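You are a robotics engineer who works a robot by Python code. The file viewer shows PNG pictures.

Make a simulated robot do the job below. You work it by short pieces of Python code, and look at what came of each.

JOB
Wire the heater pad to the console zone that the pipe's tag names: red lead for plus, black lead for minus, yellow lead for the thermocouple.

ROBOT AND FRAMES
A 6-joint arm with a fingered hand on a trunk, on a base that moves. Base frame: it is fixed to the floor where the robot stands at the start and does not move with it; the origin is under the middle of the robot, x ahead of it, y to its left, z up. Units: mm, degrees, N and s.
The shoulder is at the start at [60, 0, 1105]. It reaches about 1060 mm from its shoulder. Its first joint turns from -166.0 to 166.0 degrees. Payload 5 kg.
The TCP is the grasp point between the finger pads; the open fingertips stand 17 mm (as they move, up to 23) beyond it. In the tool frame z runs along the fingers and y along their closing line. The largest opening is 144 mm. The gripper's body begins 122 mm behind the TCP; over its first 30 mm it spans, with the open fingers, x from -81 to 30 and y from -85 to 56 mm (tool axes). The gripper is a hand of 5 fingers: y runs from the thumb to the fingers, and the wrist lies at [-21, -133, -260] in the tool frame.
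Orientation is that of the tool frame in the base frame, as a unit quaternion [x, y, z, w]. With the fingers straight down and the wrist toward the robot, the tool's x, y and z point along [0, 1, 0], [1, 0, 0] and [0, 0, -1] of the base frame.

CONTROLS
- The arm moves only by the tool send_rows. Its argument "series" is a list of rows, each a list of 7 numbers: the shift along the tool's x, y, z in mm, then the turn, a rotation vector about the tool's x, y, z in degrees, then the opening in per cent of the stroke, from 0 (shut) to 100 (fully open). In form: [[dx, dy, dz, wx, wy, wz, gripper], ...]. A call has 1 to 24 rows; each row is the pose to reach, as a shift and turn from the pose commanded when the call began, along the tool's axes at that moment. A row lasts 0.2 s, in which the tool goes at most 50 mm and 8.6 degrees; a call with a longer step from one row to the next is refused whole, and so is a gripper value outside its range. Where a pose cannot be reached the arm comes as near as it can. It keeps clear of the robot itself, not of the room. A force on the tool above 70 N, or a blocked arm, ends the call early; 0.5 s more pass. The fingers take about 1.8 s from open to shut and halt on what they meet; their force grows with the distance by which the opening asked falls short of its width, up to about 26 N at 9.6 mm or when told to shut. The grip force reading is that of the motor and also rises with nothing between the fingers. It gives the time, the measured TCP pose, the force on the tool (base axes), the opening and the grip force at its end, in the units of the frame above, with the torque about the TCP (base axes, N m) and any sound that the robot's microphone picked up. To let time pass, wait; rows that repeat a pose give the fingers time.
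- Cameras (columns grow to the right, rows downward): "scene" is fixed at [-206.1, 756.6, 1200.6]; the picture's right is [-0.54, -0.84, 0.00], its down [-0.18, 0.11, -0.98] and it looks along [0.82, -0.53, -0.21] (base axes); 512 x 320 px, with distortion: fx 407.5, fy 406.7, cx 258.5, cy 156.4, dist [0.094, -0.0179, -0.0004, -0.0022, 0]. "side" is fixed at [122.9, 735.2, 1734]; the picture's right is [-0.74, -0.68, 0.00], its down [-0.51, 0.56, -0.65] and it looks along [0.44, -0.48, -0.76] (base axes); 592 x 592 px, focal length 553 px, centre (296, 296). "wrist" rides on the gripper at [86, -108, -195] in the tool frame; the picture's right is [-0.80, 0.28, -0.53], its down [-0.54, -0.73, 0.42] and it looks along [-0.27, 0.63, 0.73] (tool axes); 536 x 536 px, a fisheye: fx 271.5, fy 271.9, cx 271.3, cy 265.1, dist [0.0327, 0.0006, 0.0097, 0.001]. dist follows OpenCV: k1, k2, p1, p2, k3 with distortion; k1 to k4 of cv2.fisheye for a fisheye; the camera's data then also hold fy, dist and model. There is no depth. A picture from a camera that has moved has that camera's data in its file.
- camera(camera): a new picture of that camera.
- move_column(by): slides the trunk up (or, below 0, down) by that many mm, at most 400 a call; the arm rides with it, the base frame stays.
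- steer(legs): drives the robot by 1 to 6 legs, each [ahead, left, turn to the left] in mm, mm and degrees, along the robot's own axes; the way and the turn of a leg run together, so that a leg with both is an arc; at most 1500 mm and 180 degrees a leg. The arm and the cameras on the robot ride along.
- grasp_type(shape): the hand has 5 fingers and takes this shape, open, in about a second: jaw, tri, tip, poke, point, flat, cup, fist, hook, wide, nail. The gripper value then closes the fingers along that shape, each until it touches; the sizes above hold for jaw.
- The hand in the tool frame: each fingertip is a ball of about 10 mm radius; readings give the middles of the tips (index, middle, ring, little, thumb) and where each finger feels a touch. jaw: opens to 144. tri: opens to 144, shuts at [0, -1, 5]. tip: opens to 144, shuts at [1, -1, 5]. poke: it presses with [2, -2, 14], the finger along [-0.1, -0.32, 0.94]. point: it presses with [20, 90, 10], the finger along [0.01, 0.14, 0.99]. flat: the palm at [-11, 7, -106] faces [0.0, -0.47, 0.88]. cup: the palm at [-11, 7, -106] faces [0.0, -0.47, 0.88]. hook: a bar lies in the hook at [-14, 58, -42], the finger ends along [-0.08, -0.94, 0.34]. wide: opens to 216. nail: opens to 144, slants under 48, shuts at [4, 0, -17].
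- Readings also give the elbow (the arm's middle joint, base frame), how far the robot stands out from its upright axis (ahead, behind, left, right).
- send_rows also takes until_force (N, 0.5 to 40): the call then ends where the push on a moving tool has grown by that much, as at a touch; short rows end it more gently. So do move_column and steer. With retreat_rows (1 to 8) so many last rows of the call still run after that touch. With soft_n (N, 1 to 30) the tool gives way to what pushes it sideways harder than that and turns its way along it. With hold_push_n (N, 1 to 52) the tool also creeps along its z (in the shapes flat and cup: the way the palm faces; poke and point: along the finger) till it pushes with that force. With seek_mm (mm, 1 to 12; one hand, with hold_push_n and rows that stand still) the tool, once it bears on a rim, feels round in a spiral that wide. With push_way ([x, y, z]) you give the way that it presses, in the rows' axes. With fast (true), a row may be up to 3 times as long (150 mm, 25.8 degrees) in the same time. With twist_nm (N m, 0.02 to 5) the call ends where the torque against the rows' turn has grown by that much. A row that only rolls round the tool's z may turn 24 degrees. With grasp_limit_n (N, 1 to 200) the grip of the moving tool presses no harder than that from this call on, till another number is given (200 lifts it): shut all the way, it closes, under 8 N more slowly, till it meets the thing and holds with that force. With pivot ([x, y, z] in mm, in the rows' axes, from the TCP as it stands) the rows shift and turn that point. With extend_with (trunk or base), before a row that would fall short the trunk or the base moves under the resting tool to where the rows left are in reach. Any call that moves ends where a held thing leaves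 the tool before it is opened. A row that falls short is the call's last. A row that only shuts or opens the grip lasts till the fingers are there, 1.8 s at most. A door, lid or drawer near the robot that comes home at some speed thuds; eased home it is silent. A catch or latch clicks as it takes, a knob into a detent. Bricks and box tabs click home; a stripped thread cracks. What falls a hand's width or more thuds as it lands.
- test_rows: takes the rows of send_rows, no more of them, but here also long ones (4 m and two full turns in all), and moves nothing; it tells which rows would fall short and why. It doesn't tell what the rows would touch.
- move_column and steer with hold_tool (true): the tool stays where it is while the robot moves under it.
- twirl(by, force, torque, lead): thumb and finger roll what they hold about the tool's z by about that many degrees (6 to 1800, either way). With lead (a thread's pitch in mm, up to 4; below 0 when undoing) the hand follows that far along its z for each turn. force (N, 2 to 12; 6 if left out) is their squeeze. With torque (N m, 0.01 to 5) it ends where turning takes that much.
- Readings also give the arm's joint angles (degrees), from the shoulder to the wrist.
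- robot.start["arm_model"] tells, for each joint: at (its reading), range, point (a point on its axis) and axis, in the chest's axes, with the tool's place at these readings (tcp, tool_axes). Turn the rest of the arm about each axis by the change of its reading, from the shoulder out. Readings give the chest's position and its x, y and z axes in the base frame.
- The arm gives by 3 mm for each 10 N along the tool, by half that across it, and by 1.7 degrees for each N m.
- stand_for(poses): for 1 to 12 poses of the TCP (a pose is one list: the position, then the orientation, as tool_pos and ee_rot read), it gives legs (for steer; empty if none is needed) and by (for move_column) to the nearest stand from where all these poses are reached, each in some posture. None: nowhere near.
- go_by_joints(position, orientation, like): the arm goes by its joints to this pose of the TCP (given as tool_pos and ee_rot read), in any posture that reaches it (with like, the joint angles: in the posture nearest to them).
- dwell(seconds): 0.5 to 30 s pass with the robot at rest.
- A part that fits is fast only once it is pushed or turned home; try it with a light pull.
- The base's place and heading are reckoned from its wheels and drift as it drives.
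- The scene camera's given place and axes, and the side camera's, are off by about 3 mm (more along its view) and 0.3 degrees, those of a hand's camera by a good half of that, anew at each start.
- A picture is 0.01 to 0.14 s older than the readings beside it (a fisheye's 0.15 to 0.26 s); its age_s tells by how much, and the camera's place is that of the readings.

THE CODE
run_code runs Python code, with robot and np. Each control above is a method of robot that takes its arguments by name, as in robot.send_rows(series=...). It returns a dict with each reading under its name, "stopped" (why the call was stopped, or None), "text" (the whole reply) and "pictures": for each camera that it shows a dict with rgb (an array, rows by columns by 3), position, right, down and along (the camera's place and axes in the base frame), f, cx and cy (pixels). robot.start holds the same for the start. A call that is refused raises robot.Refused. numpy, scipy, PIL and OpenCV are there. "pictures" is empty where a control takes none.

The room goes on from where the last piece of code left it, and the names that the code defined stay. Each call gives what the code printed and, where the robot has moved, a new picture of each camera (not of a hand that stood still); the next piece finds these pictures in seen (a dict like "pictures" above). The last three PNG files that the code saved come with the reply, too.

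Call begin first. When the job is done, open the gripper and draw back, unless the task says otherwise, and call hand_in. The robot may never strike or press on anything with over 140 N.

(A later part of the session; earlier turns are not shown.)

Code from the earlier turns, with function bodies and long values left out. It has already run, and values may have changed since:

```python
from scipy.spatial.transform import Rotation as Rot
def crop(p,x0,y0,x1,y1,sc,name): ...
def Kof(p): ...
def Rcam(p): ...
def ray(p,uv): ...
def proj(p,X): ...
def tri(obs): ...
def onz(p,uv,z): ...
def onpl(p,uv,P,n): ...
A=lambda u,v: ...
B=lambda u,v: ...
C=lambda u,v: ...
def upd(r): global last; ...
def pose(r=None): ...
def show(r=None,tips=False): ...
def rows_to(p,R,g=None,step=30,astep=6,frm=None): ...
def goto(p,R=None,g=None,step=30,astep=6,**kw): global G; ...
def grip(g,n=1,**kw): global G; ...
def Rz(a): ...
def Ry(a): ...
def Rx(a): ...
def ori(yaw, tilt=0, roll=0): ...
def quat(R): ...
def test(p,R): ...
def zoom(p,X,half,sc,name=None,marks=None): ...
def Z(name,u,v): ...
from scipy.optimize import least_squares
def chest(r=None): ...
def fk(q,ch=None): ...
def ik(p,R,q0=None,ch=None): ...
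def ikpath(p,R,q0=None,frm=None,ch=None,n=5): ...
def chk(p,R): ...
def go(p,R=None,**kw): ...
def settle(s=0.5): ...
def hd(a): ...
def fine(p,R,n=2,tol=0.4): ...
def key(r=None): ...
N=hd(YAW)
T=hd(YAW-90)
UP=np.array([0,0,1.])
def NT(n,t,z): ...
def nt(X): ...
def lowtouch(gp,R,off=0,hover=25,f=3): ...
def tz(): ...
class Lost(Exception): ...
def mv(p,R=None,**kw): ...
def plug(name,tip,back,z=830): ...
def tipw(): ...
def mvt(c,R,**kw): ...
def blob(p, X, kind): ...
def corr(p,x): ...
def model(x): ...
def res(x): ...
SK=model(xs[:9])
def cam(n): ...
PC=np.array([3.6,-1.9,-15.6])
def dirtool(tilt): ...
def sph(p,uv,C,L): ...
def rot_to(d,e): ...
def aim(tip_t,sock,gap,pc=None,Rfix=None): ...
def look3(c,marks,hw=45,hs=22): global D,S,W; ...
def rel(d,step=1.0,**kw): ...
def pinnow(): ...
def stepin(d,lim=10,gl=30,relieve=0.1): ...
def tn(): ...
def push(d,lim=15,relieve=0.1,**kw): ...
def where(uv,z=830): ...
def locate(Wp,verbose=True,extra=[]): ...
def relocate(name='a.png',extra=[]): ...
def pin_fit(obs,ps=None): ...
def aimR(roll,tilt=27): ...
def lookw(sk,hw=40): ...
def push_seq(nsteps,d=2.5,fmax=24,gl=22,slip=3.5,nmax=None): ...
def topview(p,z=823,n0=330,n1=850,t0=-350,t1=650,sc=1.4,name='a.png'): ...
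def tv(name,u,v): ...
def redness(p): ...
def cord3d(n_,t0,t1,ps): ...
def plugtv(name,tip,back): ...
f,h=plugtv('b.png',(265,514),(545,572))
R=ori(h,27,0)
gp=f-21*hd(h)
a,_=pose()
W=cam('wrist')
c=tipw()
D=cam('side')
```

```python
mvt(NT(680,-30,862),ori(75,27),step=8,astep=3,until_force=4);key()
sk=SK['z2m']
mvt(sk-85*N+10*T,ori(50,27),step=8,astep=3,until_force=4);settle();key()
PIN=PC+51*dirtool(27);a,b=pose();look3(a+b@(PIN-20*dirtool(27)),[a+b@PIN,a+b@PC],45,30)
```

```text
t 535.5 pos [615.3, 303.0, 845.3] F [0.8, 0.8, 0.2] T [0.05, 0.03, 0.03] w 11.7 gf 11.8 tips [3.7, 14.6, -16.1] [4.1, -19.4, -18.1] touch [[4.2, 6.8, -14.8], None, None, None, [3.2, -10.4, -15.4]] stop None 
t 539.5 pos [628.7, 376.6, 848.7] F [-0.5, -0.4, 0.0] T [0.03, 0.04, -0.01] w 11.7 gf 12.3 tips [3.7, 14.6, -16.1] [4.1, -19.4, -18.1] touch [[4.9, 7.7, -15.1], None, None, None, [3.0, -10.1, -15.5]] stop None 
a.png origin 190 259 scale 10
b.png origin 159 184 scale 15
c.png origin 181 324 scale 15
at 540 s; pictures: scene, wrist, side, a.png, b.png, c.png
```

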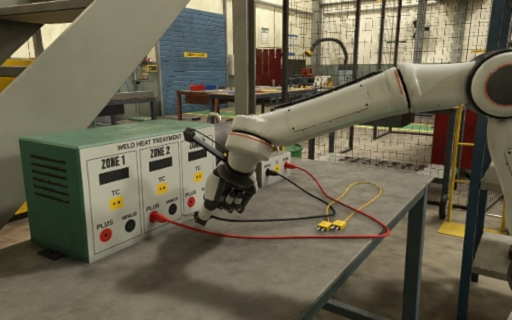

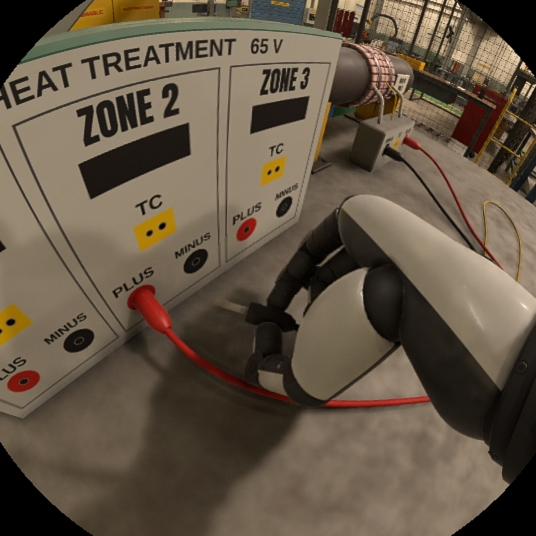

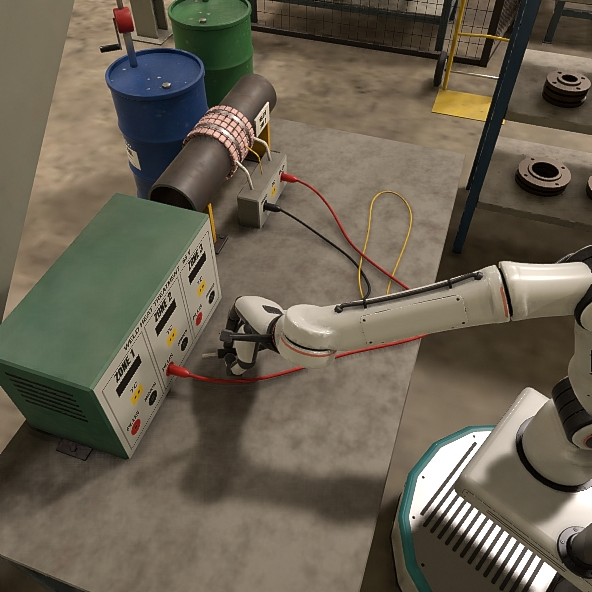

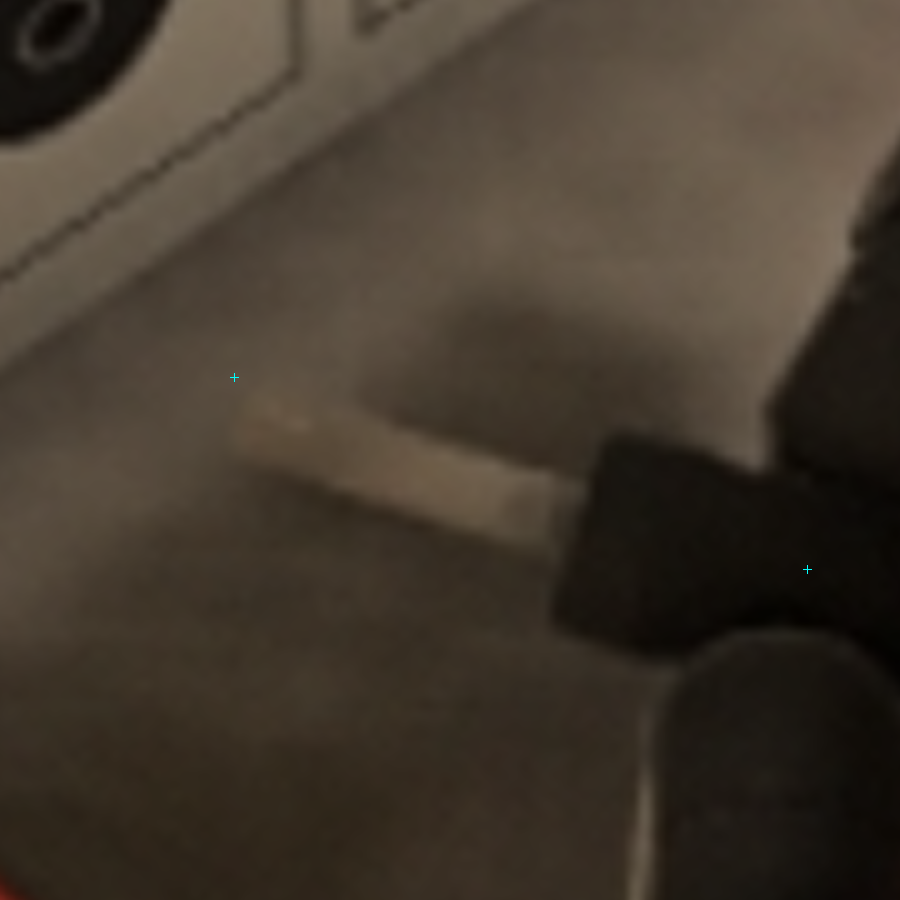

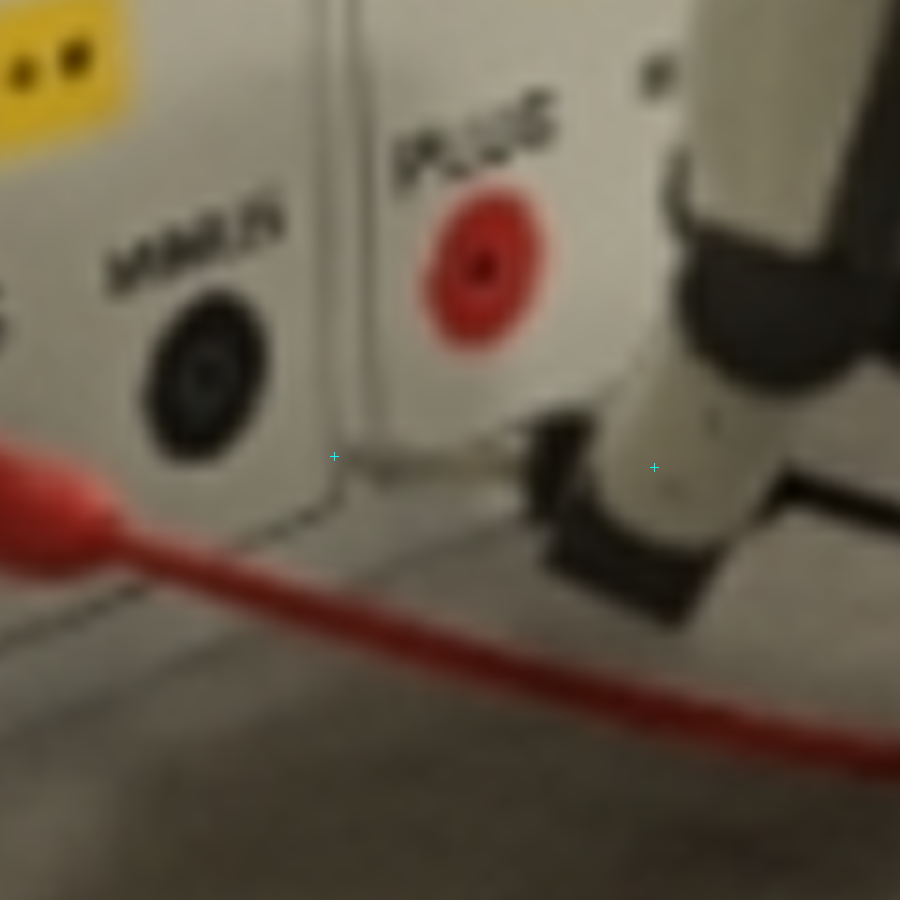

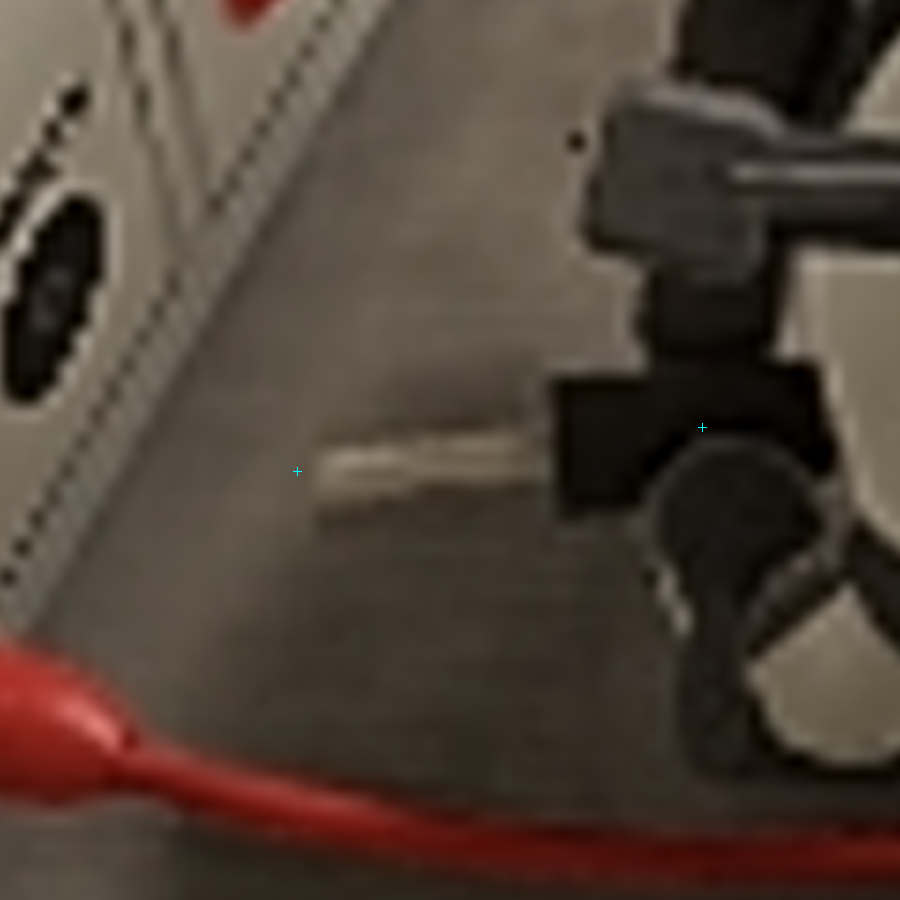

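```python
q=relocate(extra=[('z2m',Z('a.png',58,25)[1])])
tt,dt=pin_fit([('a.png',240,420,0),('a.png',577,520,29.5),('b.png',345,460,0),('b.png',790,482,71),('c.png',310,478,0),('c.png',555,450,29.5)],q['true'])
PIN=tt;PCc=tt-49*dt
R=aimR(30)
p=sk-10*N-R@PIN
mv(p-20*N+5*UP,R,step=6,astep=3,until_force=5);mv(p,R,step=3,until_force=4);settle();key()
q=lookw(sk)
```

```text
used ['z2m', 'z3p', 'z2t', 'z3t'] res [ 0.2 -0.2 -0.1  0.1 -0.   0.   0.   0. ] hand offset nt [-2.3 -0.2 -0. ]
tip nt [ 765.1 -118.5  864.3] pitch 1.7 yaw 53.2 res [ 0.  -0.2 -0.1  0.1 -0.1 -0.   0.4 -0.   0.3  0.2 -0.4  0. ]
tool tip [49.  -2.9  7.3] axis at 49 [  4.7  -0.1 -13.5]
t 545.4 pos [644.1, 401.5, 851.5] F [0.3, -0.6, -1.5] T [0.03, -0.03, 0.0] w 11.2 gf 12.3 tips [4.2, 13.9, -15.5] [4.1, -19.4, -18.1] touch [[2.8, 7.1, -14.6], None, None, None, [4.7, -10.8, -14.2]] stop None 
a.png origin 183 262 scale 11
b.png origin 154 186 scale 18
c.png origin 169 322 scale 18
used ['z3p', 'z2t', 'z3t'] res [-0.1  0.4  0.  -0.1  0.  -0.1] hand offset nt [-1.7  0.3  1.3]
a.png origin 183 264 scale 11
pin true nt [ 796.5 -104.2  865.3] socket [ 808.7 -104.4  865.2]
at 545 s; pictures: scene, wrist, side, b.png, c.png, a.png
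```

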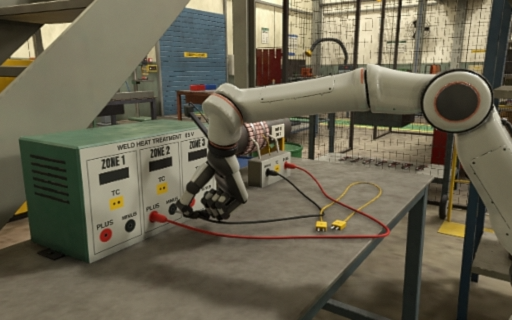

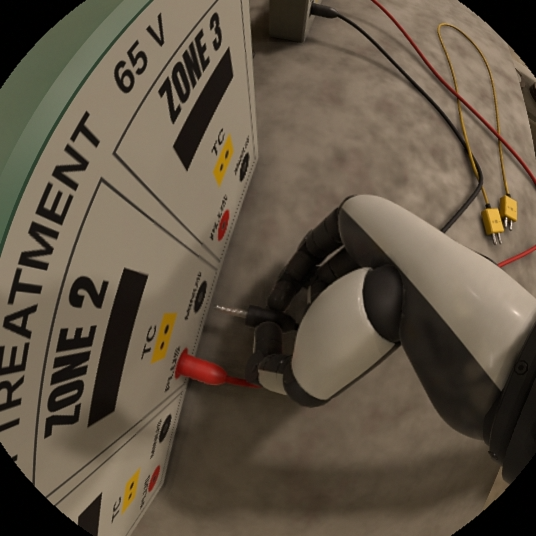

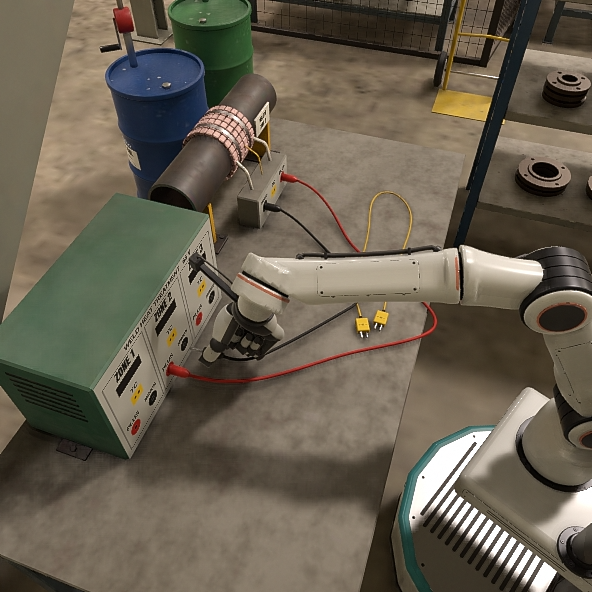

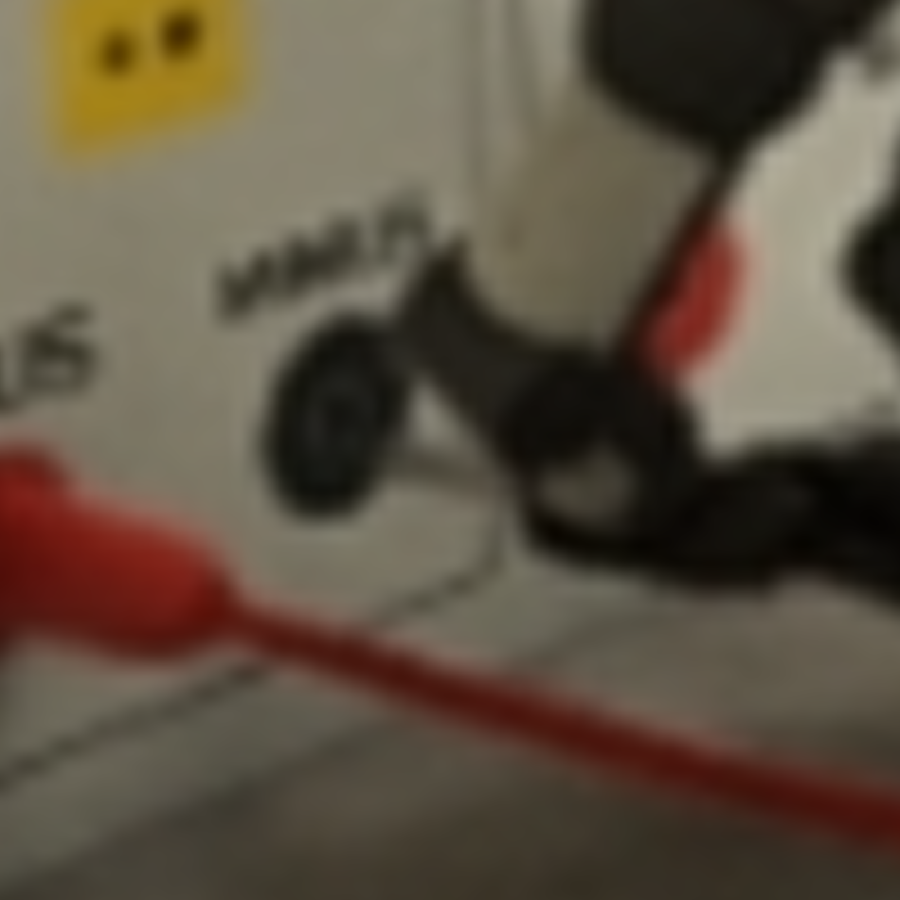

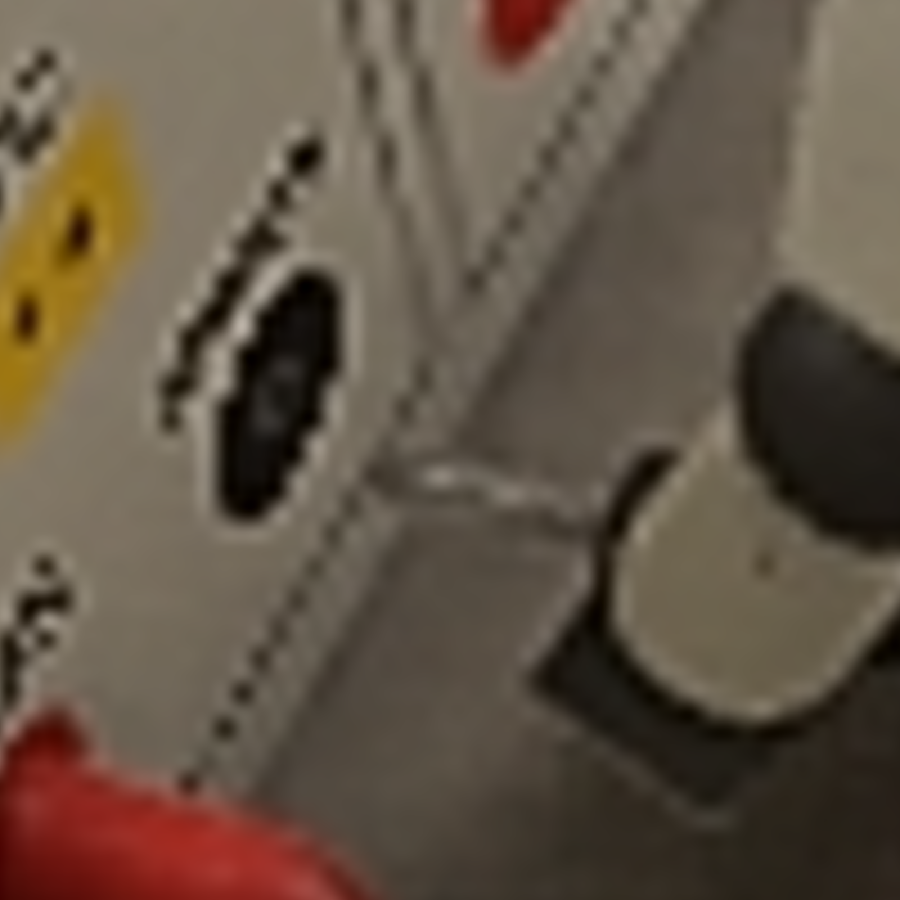

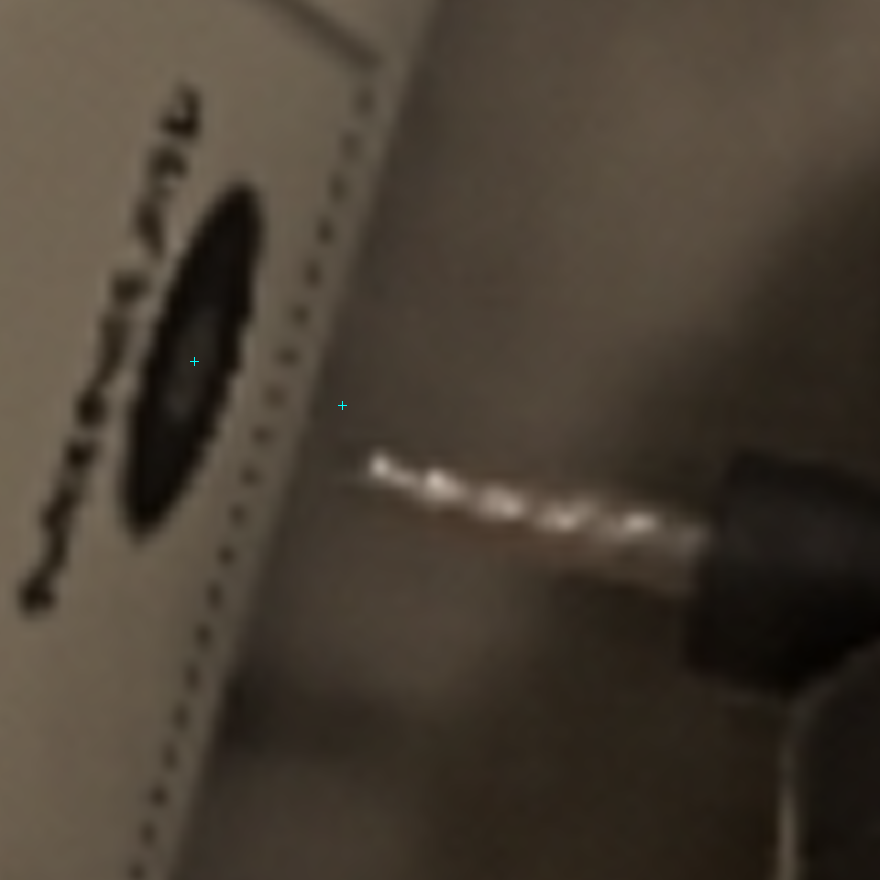

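```python
sk=SK['z2m']
q=lookw(sk)
tn();pinnow()
```

```text
a.png origin 183 262 scale 11
b.png origin 154 186 scale 18
c.png origin 169 322 scale 18
used ['z3p', 'z2t', 'z3t'] res [-0.   0.4  0.  -0.1  0.  -0.1] hand offset nt [-1.7  0.3  1.3]
a.png origin 183 264 scale 11
pin true nt [ 796.5 -104.2  865.3] socket [ 808.7 -104.4  865.2]
pinch nt [ 746.7 -103.5  866.4] F [ 0.   0.7 -1.5] Tq [16. 39.  0.] gf 12.3 w 11.2 [4.2, 13.9, -15.5] [4.1, -19.4, -18.1] [] None
pin nt [ 798.2 -104.4  864.1] F nt [ 0.   0.7 -1.5] gf 12.3 w 11.2 ['mean force: [-0.14, -0.29, -0.7]']
at 545 s; pictures: b.png, c.png, a.png
```

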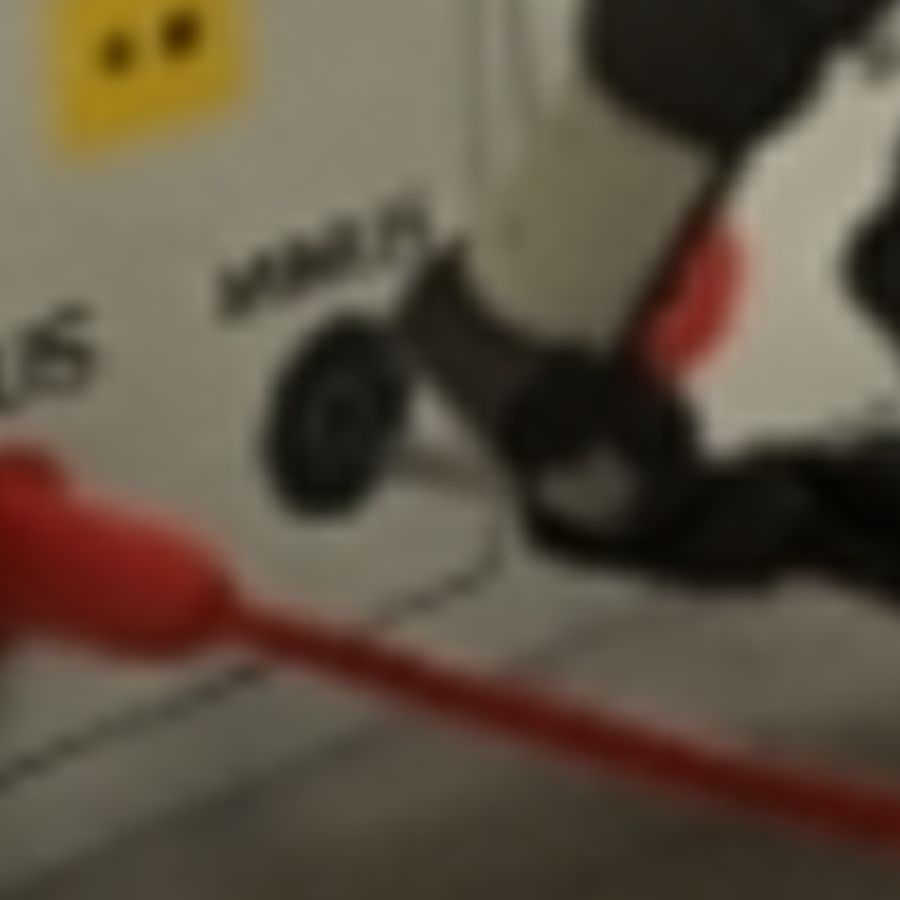

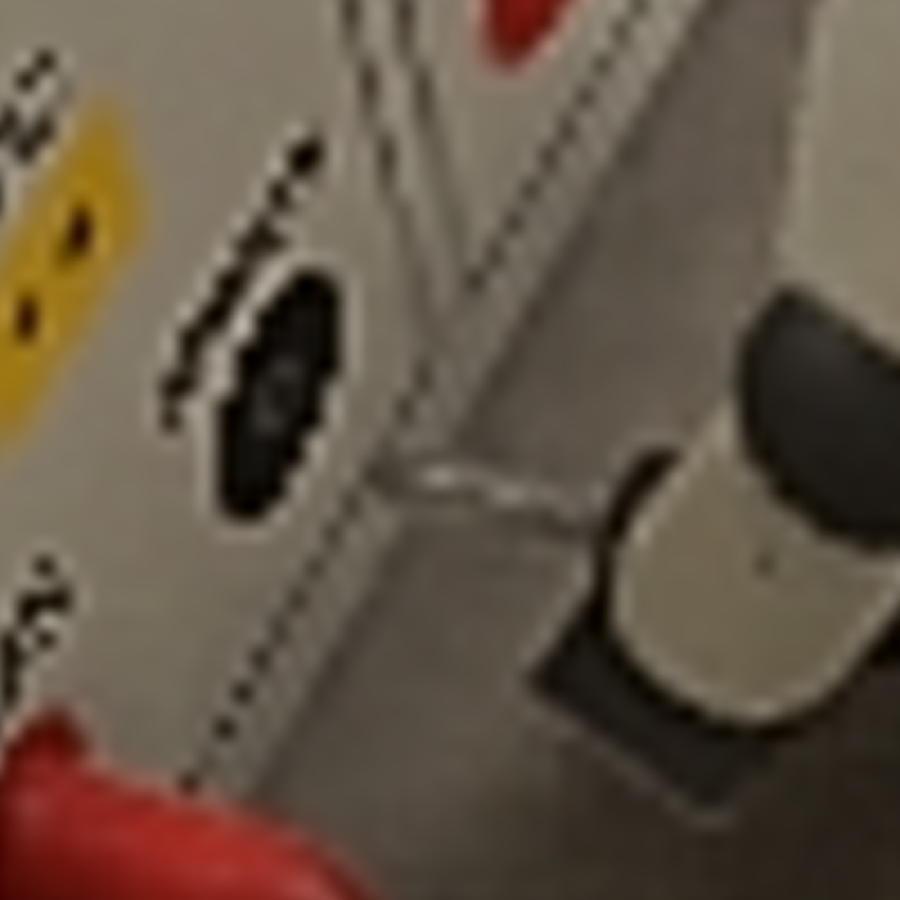

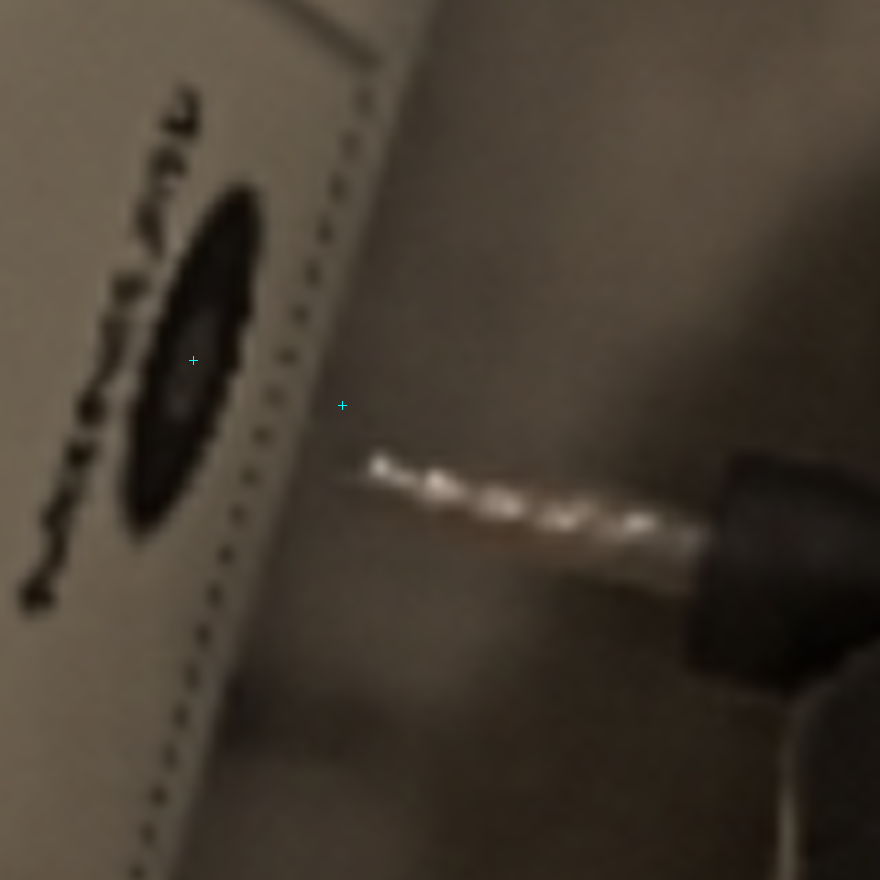

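```python
for L in (24,26,28,30):
    print(L)
    tt,dt=pin_fit([('a.png',352,470,0),('a.png',708,566,L),('b.png',385,455,0),('c.png',372,472,0)],q['true'])
```

```text
24
tip nt [ 792.5 -109.   865.6] pitch 4.8 yaw 26.3 res [ 1.8  1.1 -2.7 -0.6  0.9 -0.5  1.3 -0.3]
tool tip [44.2 -6.9  7.4] axis at 49 [ -0.7  -0.3 -11.1]
26
tip nt [ 793.5 -109.   864.7] pitch 4.5 yaw 26.0 res [ 0.9  0.6 -1.4 -0.4  0.6 -0.2  0.9 -0.2]
tool tip [44.9 -6.5  8.5] axis at 49 [ -0.   -0.2 -10.1]
28
tip nt [ 794.6 -108.9  863.8] pitch 4.3 yaw 25.7 res [-0.1  0.2 -0.3 -0.1  0.3  0.   0.5 -0.1]
tool tip [45.5 -6.1  9.7] axis at 49 [ 0.6 -0.1 -9. ]
30
tip nt [ 794.8 -108.9  863.6] pitch -14.2 yaw 26.4 res [-0.3  0.1 -0.  -0.   0.3  0.1  0.4 -0.1]
tool tip [45.7 -6.   9.9] axis at 49 [  7.6  -7.4 -20.9]
at 545 s; pictures: none, as the robot has not moved
```

```python
pw,Rw=q['true']
def f(x):
    d=np.cos(np.radians(x[3]))*hd(x[4])+np.sin(np.radians(x[3]))*UP;o=[]
    for nme,u,v,s_ in [('a.png',352,470,0),('a.png',708,566,28),('b.png',385,455,0),('c.png',372,472,0),('c.png',590,520,x[5]),('b.png',490,478,x[6])]:
        p,uv=Z(nme,u,v);o+=list((proj(p,x[:3]-s_*d)-uv)/0.3)
    c=Rw.T@(x[:3]-x[7]*d-pw)
    o+=list((c-np.array([4.5,-0.3,-13.5]))/np.array([1,1,2.5]))
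    return np.array(o)
s=least_squares(f,np.r_[NT(794.6,-108.9,863.8),0,25,20,15,47]);x=s.x;print(nt(x[:3]),x[3:],s.fun)
d=np.cos(np.radians(x[3]))*hd(x[4])+np.sin(np.radians(x[3]))*UP
PIN=Rw.T@(x[:3]-pw);dt=Rw.T@d;PCc=PIN-47*dt;print(PIN,PCc)
R=aimR(30)
a,b=pose()
off=(pw+Rw@PIN)-(a+b@PIN);print('off',nt(off), 'rot',Rot.from_matrix(R@b.T).as_rotvec(degrees=True))
```

```text
[ 794.5 -108.9  864. ] [ 0.6 26.3 23.8 17.2 46.3] [-0.2  0.9 -0.8 -1.   1.1 -0.1  1.7 -0.4 -0.1  0.6  0.  -0.  -0.4 -1.3  1.1]
[45.5 -6.2  9.5] [  3.6  -1.5 -11.1]
off [-1.7  0.3  1.2] rot [-0.5  0.5 -2.8]
at 545 s; pictures: none, as the robot has not moved
```

```python
p=sk-7*N-off-R@PIN
mv(p,R,step=3,astep=1.5);fine(p,R);settle()
q=lookw(sk);tn()
```

```text
a.png origin 184 269 scale 11
b.png origin 152 186 scale 18
c.png origin 166 321 scale 18
used ['z3p', 'z2t', 'z3t'] res [-0.   0.4 -0.  -0.1  0.1 -0.1] hand offset nt [-2.1  0.7  1.1]
a.png origin 183 270 scale 11
pin true nt [ 802.  -104.4  864.8] socket [ 808.7 -104.4  865.2]
pinch nt [ 754.3 -101.8  867.6] F [-0.8  0.8 -0.3] Tq [13. -5.  0.] gf 12.0 w 9.7 [4.9, 13.9, -16.0] [4.1, -19.4, -18.1] [] None
at 548 s; pictures: scene, wrist, side, b.png, c.png, a.png
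```

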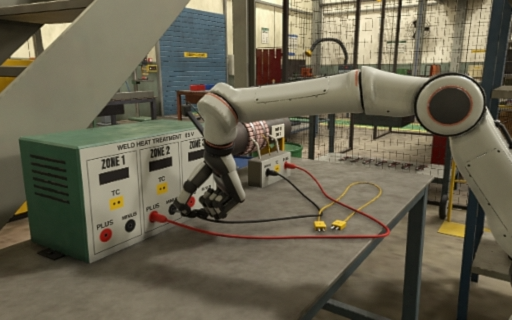

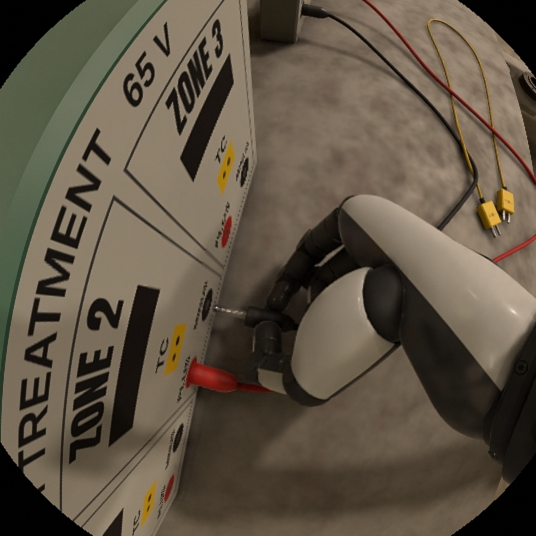

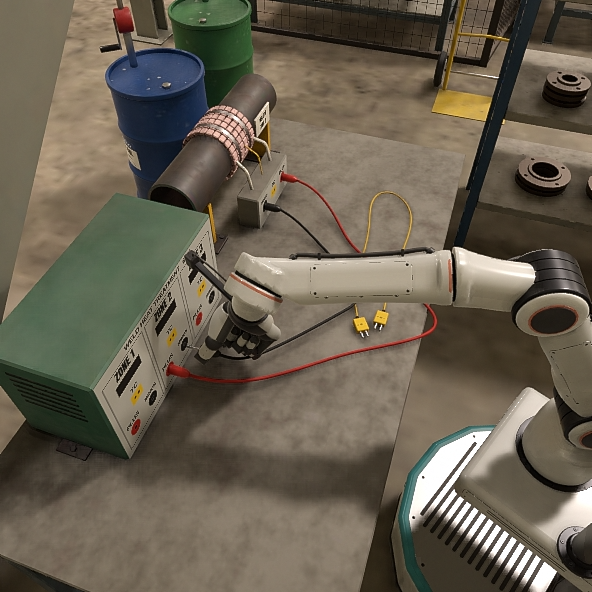

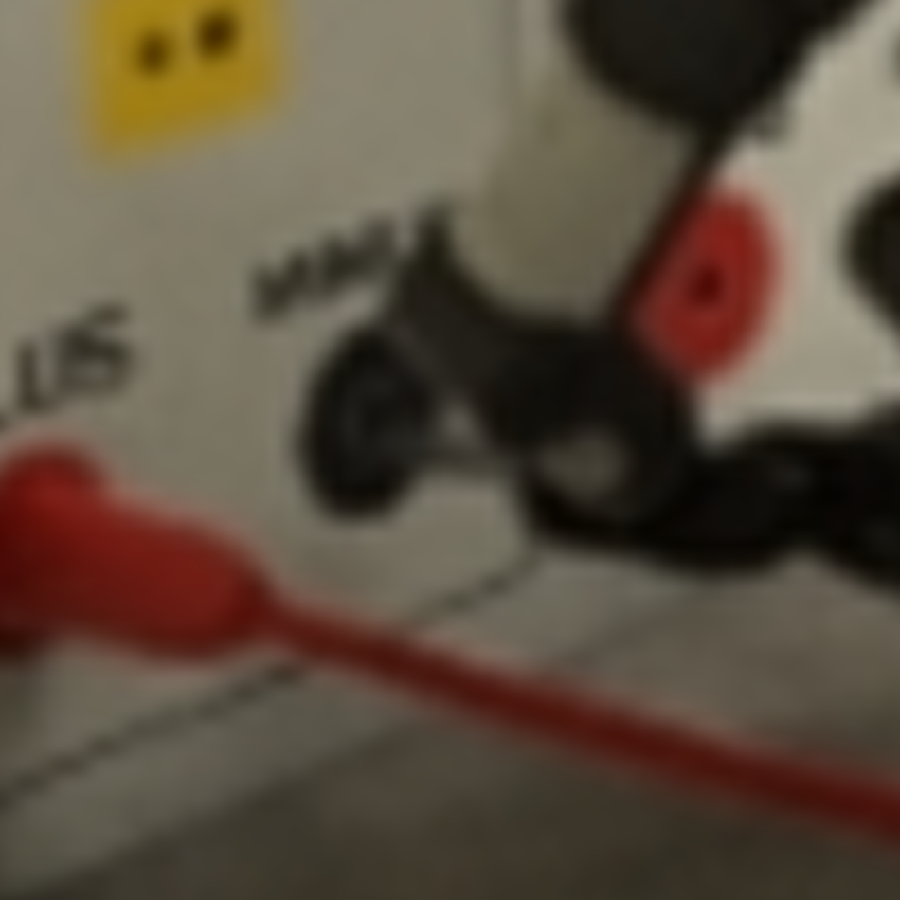

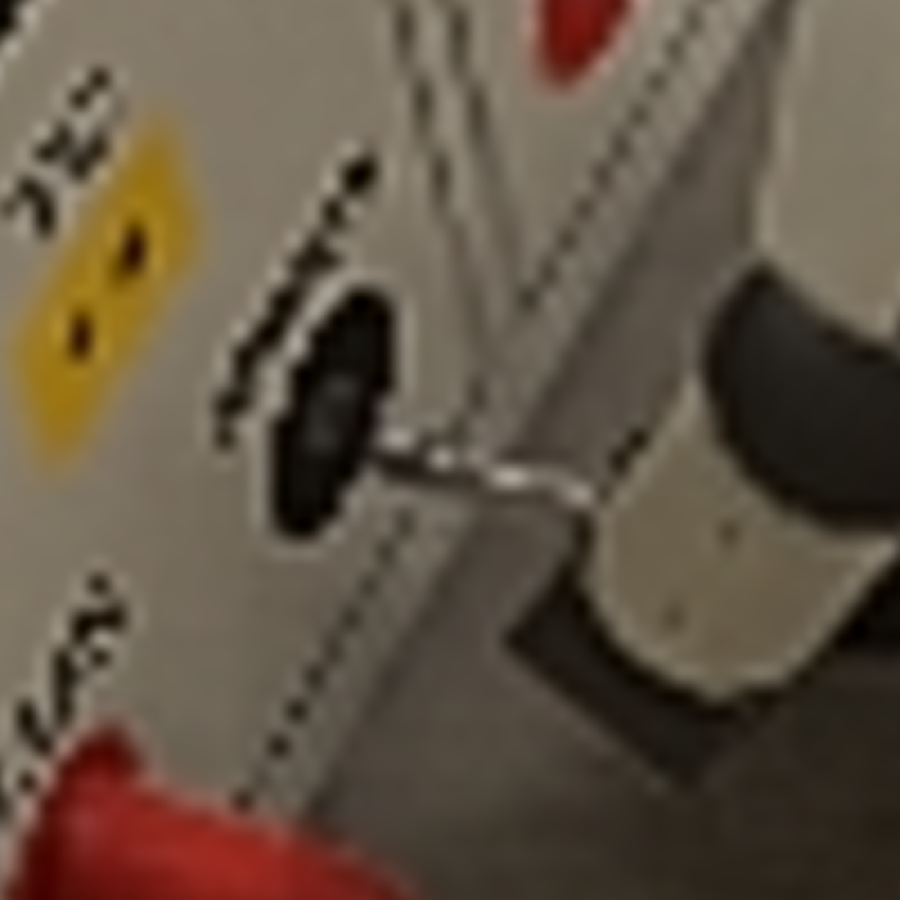

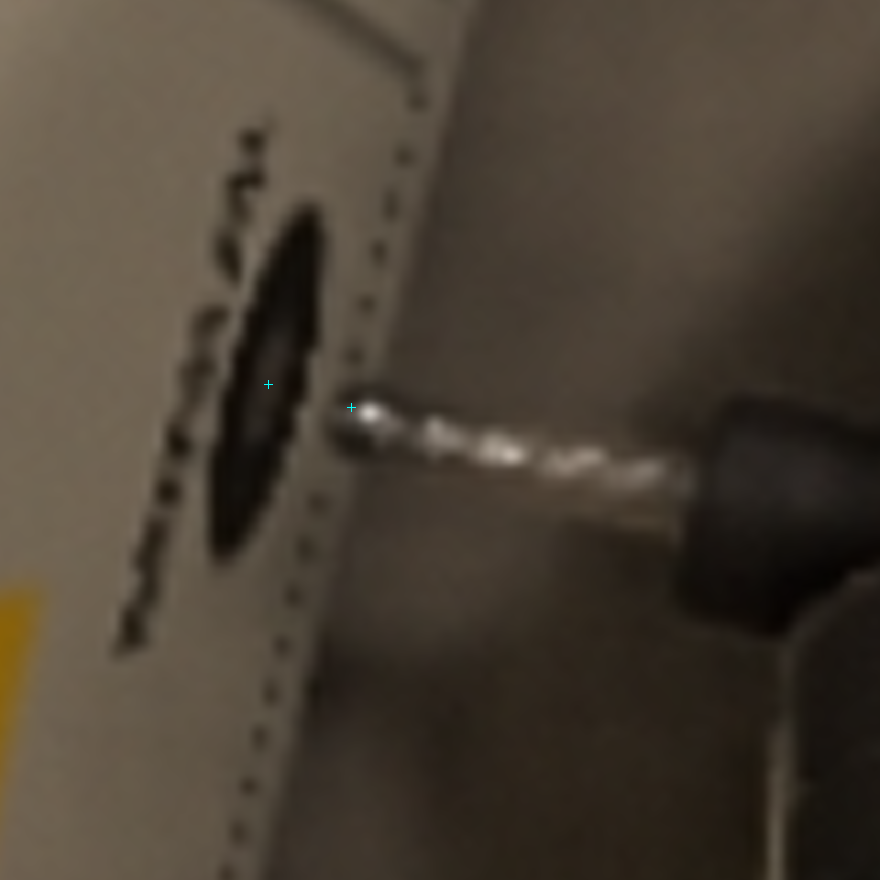

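```python
tt,dt=pin_fit([('a.png',332,418,0),('a.png',690,497,28),('b.png',380,440,0),('c.png',365,443,0)],q['true'])
pw,Rw=q['true'];tipt=pw+Rw@tt
e=sk-tipt;e=e-(e@N)*N;print('corr',nt(e))
rel(e,step=1);settle()
rel(13*N,step=0.7,until_force=2.5);tn()
```

```text
tip nt [ 803.5 -105.9  863.6] pitch 4.4 yaw 25.7 res [-0.1  0.2 -0.3 -0.1  0.8 -0.1  0.4  0.1]
tool tip [46.1 -7.  11.8] axis at 49 [ 1.8  1.2 -7.6]
corr [-0.   1.5  1.6]
pinch nt [ 766.  -100.1  870.5] F [ 0.7  0.5 -0.1] Tq [46. 20. 10.] gf 12.1 w 9.7 [4.9, 13.9, -16.0] [4.4, -17.5, -18.0] [] None
at 554 s; pictures: scene, wrist, side
```

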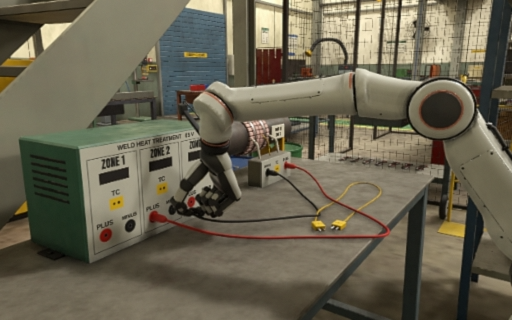

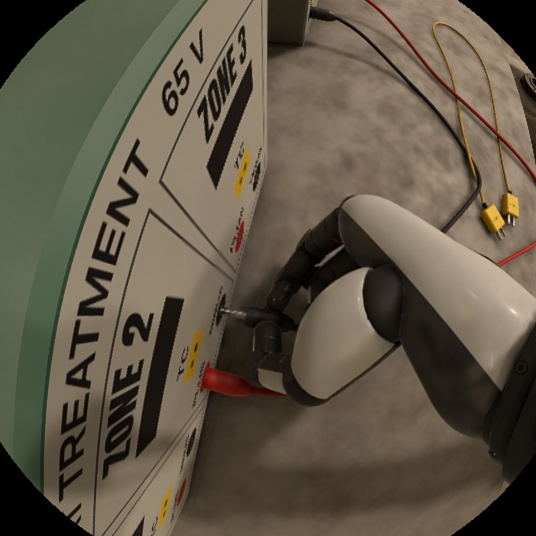

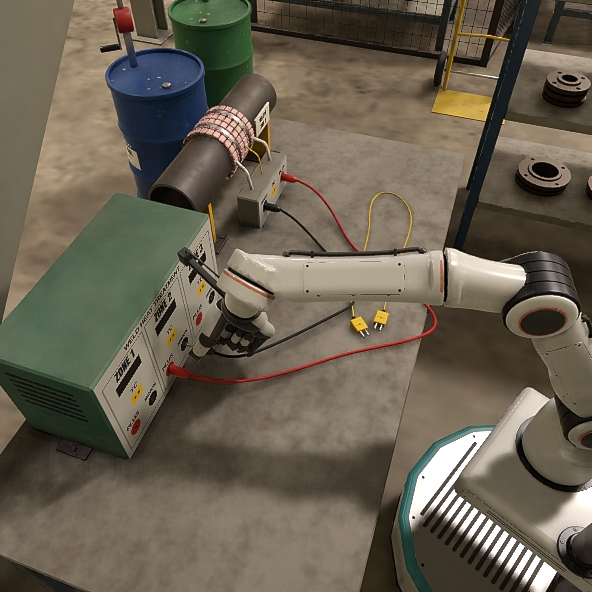

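```python
ok=push_seq(14,nmax=797,slip=6)
print(ok)
q=lookw(sk)
```

```text
pinch nt [768.8 -99.6 869.6] F [-0.2 -0.1  0.8] Tq [ 8. 58. 60.] gf 21.7 w 8.9 [4.9, 13.5, -16.1] [4.5, -18.3, -17.3] [] None
pinch nt [769.9 -99.8 870.1] F [-4.3 -0.7  0. ] Tq [-37. 136.   0.] gf 21.7 w 8.8 [4.1, 14.4, -15.2] [4.5, -18.3, -17.3] [] None
pinch nt [771.4 -99.5 870.3] F [-7.4  0.3  1.5] Tq [ -6. 139.  20.] gf 22.4 w 8.7 [3.9, 13.7, -16.4] [3.1, -17.5, -17.6] [] None
pinch nt [775.3 -99.6 870.2] F [-6.1 -0.   1.1] Tq [ -0.  76. -10.] gf 22.0 w 8.4 [3.9, 13.7, -16.4] [3.1, -17.5, -17.6] [] None
pinch nt [ 777.  -100.5  870.8] F [-6.5  0.7  0.7] Tq [-8. 94. 20.] gf 22.2 w 8.6 [3.9, 13.7, -16.4] [3.1, -17.5, -17.6] [] None
pinch nt [ 778.7 -100.2  870.8] F [-8.5  0.2  1. ] Tq [ -8.  94. -50.] gf 21.8 w 8.9 [3.9, 13.7, -16.4] [3.1, -17.5, -17.6] [] None
pinch nt [ 778.9 -100.   870.1] F [-12.9   0.3  -1.2] Tq [ 32. 177. -50.] gf 22.2 w 9.4 [3.9, 13.7, -16.4] [3.1, -17.5, -17.6] [] None
pinch nt [781.7 -99.9 869.5] F [-17.5  -0.4   0. ] Tq [ -5. 161. -70.] gf 22.2 w 9.5 [3.9, 13.7, -16.4] [2.0, -17.9, -17.5] [] None
pinch nt [ 785.3 -100.2  870.8] F [-12.9  -1.7   1.3] Tq [ 15. 192.  30.] gf 21.6 w 9.5 [3.9, 13.7, -16.4] [2.2, -17.6, -17.2] [] None
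pinch nt [ 787.8 -101.1  871.8] F [-12.6  -0.    1.1] Tq [  7. 210. -40.] gf 21.9 w 9.5 [3.9, 13.7, -16.4] [2.2, -17.6, -17.2] [] None
pinch nt [791.1 -99.7 870.3] F [-12.3  -0.8  -0.3] Tq [ 15. 192.  10.] gf 21.5 w 9.1 [3.9, 13.7, -16.4] [2.2, -17.6, -17.2] ['heard: snap'] None
SNAP
True
a.png origin 186 268 scale 11
b.png origin 141 181 scale 18
c.png origin 149 314 scale 18
used [] res [] hand offset nt [-0.2 -1.1  1.6]
a.png origin 186 268 scale 11
pin true nt [ 840.7 -104.   867.9] socket [ 808.7 -104.4  865.2]
at 564 s; pictures: scene, wrist, side, b.png, c.png, a.png
```

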